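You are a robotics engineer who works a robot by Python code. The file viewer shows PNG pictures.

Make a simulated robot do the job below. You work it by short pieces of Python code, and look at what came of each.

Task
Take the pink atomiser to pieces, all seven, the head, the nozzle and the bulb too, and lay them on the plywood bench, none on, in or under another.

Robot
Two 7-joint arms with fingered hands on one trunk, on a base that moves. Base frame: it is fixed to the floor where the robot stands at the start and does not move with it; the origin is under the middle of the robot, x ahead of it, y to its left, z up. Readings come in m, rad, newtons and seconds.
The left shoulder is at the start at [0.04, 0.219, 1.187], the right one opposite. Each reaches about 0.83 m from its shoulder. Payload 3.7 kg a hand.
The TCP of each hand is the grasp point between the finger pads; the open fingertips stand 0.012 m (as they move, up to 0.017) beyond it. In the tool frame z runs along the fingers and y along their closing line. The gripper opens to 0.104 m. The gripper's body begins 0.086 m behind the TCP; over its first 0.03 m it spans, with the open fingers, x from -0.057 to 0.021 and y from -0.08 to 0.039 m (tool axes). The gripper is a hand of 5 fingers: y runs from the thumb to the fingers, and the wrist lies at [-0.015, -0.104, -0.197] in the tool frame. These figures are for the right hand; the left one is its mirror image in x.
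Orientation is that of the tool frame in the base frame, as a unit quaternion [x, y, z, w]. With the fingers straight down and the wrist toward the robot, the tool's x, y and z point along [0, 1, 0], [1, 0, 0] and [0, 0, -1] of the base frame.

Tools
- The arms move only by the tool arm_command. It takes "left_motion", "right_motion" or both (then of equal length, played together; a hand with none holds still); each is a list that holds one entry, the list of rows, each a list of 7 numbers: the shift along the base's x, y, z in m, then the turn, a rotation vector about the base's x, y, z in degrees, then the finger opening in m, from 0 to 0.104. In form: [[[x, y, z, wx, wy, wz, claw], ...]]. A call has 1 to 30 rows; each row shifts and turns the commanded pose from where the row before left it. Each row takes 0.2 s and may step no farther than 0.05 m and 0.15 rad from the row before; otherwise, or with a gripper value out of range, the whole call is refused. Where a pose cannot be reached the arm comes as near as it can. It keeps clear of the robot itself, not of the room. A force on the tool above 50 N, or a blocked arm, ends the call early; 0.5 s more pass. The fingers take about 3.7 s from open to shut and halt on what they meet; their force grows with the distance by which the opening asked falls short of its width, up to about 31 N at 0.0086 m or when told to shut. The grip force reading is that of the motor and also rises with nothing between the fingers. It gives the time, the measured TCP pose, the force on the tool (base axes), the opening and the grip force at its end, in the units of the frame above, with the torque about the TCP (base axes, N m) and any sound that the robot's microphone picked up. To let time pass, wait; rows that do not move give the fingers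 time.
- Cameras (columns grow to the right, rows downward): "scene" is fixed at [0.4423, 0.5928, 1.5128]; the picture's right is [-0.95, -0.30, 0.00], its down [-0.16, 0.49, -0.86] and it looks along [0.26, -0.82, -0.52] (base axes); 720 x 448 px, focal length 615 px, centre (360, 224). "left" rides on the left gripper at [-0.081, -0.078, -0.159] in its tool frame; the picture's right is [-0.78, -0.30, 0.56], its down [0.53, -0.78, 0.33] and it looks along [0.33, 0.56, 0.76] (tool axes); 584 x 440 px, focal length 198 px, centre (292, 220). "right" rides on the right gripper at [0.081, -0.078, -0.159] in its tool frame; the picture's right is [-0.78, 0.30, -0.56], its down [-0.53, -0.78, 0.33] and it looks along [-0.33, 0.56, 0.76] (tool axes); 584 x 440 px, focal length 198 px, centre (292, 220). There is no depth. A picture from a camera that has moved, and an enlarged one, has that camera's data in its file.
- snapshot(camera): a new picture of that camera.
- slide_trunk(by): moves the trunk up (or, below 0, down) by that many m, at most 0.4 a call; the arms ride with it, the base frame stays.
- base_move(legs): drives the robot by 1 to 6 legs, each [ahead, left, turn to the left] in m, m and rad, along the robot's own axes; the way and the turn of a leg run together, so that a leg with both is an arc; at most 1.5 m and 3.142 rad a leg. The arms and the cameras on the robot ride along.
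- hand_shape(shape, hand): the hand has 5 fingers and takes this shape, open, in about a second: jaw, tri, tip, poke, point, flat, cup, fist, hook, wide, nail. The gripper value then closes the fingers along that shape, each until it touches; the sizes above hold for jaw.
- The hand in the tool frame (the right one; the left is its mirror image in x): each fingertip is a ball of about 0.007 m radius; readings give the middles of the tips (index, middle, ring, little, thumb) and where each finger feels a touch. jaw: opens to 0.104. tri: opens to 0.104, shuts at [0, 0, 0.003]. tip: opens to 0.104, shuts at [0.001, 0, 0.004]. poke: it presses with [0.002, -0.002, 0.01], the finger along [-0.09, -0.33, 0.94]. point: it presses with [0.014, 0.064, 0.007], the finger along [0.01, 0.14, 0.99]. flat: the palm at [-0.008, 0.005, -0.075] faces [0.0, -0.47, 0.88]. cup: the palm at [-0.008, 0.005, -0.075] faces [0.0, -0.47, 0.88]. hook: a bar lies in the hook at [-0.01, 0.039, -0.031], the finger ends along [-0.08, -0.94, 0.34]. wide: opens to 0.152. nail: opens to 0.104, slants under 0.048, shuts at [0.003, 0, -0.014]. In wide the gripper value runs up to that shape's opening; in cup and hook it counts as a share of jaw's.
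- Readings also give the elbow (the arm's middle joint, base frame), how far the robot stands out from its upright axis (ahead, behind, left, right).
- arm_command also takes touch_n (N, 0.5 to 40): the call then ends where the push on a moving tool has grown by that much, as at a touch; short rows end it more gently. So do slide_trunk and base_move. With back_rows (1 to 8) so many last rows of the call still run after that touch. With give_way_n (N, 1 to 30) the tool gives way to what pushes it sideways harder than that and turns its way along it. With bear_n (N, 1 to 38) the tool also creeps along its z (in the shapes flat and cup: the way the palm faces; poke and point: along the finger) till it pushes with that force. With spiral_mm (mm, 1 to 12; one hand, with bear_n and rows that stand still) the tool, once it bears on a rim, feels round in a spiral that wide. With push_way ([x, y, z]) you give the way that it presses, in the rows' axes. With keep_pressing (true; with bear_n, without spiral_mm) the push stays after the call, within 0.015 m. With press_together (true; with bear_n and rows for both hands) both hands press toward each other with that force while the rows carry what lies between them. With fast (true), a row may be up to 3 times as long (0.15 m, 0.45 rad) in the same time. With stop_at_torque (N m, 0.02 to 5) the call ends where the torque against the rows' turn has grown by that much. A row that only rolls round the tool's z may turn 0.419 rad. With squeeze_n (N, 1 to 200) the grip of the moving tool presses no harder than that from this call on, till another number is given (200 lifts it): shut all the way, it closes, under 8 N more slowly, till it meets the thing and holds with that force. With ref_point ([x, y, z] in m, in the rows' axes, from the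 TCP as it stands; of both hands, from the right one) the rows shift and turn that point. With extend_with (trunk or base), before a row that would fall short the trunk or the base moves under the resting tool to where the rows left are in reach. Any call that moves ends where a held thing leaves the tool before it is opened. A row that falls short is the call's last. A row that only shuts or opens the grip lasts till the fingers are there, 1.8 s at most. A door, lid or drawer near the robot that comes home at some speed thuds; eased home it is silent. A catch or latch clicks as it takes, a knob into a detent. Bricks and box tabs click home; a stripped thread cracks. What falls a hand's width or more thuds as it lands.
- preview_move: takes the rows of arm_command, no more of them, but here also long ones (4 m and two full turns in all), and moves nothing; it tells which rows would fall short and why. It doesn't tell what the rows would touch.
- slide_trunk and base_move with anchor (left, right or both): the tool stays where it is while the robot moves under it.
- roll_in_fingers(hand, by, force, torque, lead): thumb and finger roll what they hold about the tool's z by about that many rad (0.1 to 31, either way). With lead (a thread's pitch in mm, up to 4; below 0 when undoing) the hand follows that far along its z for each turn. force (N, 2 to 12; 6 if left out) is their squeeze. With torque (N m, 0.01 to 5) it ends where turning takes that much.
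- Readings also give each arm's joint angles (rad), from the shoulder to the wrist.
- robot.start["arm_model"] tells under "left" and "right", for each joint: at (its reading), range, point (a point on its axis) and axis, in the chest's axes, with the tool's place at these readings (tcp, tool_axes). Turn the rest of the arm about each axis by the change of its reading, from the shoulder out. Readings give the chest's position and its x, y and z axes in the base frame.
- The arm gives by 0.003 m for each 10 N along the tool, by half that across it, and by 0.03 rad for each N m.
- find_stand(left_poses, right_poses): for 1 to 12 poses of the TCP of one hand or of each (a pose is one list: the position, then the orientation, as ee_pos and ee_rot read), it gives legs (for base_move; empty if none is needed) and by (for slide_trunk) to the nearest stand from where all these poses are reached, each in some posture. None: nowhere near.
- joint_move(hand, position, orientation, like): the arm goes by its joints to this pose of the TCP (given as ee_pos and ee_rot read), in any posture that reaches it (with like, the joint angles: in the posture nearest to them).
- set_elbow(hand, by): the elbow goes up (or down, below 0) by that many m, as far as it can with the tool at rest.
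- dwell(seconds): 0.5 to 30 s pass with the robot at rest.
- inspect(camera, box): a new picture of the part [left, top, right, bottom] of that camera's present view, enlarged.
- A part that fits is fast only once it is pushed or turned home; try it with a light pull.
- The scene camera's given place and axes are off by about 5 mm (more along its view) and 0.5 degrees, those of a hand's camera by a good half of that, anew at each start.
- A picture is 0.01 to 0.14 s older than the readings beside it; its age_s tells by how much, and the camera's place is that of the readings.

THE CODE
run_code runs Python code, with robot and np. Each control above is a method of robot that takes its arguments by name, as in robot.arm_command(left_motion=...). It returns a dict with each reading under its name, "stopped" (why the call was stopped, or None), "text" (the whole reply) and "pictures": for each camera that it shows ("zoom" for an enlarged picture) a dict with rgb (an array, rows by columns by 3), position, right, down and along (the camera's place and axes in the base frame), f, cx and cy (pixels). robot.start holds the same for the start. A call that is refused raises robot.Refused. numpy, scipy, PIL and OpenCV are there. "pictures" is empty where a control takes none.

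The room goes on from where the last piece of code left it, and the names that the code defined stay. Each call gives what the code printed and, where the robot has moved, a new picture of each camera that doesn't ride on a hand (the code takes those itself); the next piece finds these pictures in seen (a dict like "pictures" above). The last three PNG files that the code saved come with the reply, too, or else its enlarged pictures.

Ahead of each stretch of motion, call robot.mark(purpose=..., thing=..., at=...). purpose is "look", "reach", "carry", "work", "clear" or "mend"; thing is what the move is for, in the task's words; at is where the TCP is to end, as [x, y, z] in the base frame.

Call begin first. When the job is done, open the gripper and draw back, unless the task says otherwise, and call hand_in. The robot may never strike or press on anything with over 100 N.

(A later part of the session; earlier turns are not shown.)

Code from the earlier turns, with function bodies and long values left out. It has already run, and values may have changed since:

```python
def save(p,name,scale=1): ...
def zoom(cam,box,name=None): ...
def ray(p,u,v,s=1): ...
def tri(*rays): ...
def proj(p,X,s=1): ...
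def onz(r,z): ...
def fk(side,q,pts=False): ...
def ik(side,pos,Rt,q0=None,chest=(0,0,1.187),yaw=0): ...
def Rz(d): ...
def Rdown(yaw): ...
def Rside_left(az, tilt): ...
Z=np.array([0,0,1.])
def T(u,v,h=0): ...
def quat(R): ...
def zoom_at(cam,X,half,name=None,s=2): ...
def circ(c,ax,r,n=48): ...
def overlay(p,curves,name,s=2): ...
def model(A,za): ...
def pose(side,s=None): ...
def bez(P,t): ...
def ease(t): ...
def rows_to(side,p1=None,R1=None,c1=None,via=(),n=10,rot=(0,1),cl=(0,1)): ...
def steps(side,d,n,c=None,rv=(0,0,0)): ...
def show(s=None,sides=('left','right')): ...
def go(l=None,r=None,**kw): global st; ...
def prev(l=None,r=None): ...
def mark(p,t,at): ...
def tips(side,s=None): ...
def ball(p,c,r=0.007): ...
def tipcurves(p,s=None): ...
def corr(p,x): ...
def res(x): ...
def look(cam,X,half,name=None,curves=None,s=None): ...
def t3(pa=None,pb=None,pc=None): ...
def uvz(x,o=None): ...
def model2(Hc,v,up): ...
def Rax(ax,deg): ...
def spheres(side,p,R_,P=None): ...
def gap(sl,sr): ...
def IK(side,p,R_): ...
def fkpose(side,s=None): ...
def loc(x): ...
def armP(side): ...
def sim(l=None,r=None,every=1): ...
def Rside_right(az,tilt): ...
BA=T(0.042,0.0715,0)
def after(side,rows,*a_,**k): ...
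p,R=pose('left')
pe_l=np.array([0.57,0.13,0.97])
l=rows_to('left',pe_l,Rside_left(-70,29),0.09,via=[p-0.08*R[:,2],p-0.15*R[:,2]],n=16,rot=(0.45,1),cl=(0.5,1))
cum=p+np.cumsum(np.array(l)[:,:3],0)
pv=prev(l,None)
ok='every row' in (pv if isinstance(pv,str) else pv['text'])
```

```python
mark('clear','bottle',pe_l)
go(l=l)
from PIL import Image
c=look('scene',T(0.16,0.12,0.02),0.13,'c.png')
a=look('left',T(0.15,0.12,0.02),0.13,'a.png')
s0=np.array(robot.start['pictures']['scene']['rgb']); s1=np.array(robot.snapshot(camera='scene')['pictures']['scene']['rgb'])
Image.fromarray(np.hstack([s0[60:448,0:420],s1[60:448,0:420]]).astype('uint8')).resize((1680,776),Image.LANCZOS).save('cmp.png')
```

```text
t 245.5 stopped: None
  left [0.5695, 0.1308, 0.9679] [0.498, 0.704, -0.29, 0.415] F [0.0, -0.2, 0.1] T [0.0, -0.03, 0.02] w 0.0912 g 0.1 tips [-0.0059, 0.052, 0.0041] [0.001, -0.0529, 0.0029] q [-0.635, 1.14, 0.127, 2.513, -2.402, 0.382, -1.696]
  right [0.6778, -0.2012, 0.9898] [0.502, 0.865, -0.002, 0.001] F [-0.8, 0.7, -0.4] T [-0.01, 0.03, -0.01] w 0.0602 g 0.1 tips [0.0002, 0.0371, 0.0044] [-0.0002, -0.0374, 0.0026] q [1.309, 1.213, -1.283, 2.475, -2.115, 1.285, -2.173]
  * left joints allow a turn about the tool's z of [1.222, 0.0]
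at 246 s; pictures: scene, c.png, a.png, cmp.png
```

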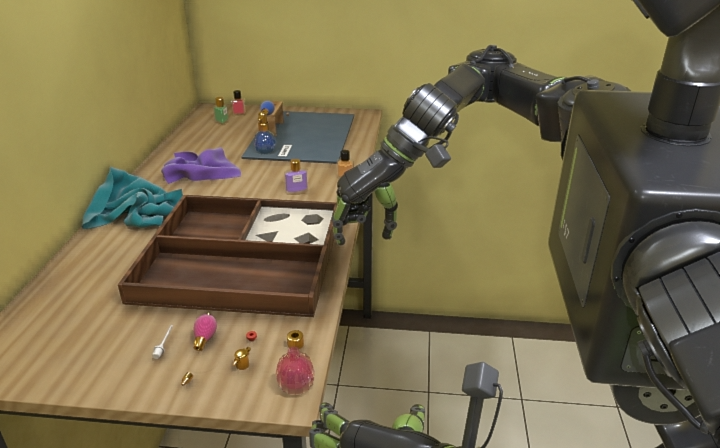

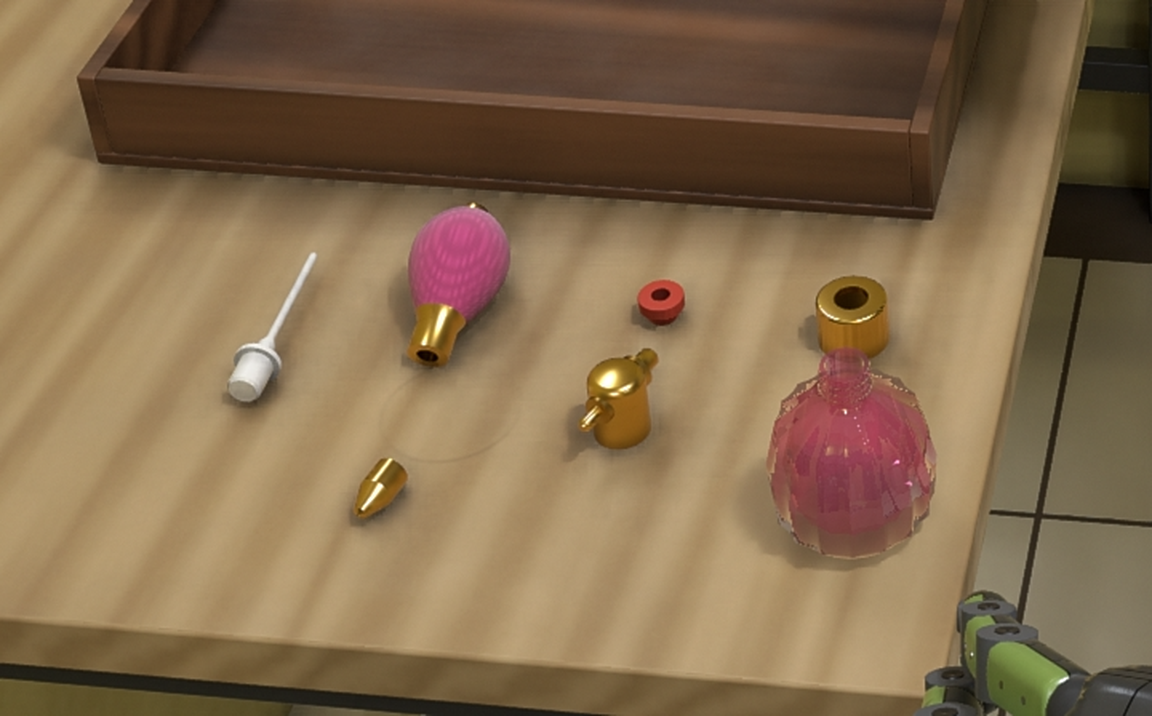

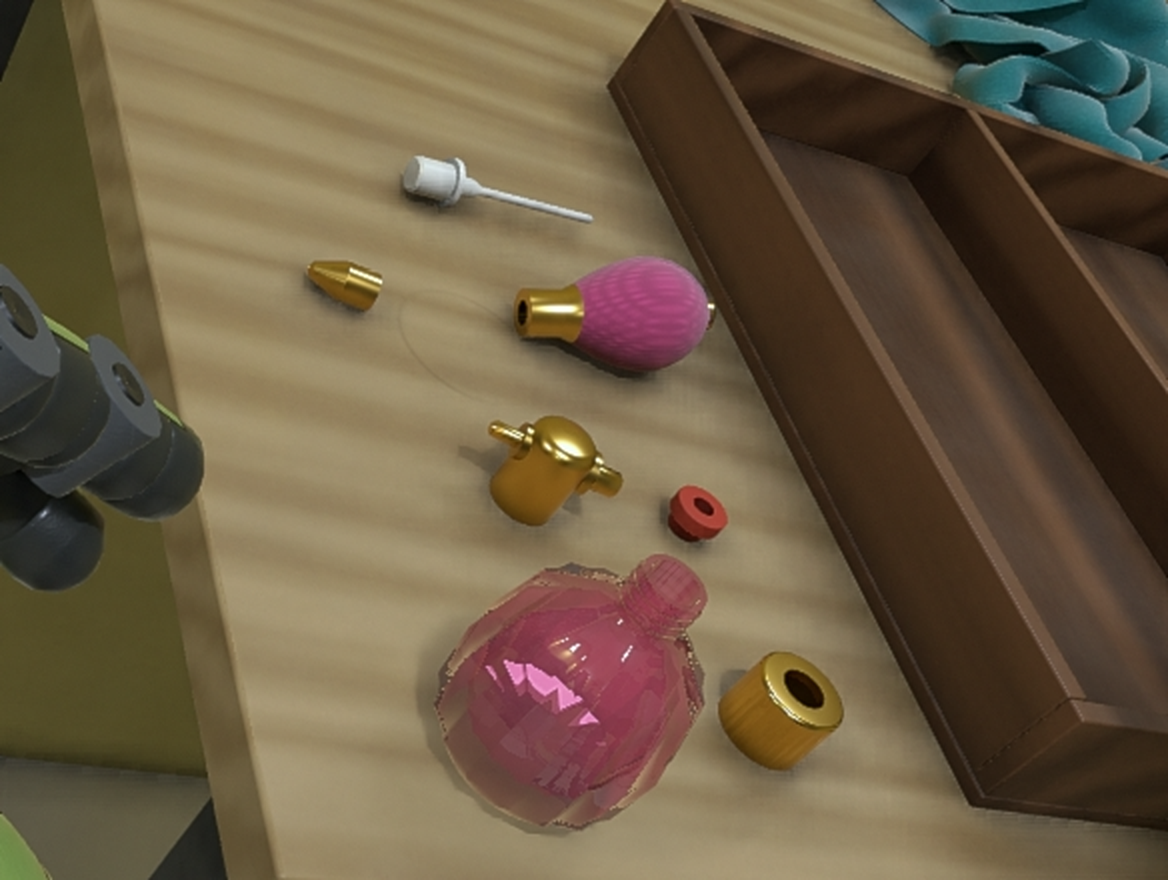

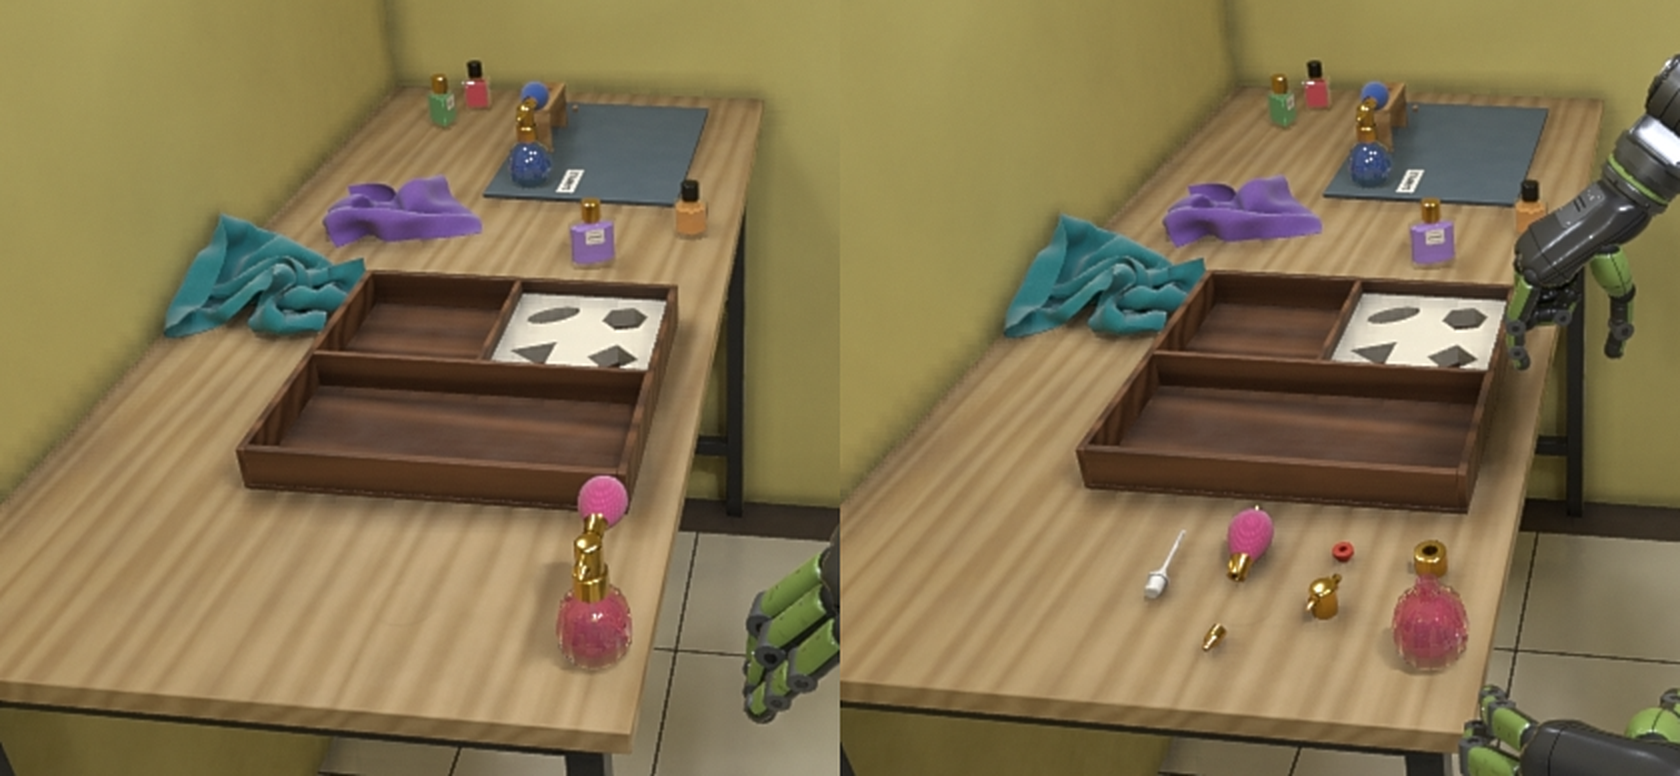

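Request:
hand_in()

```text
Handed in.
```

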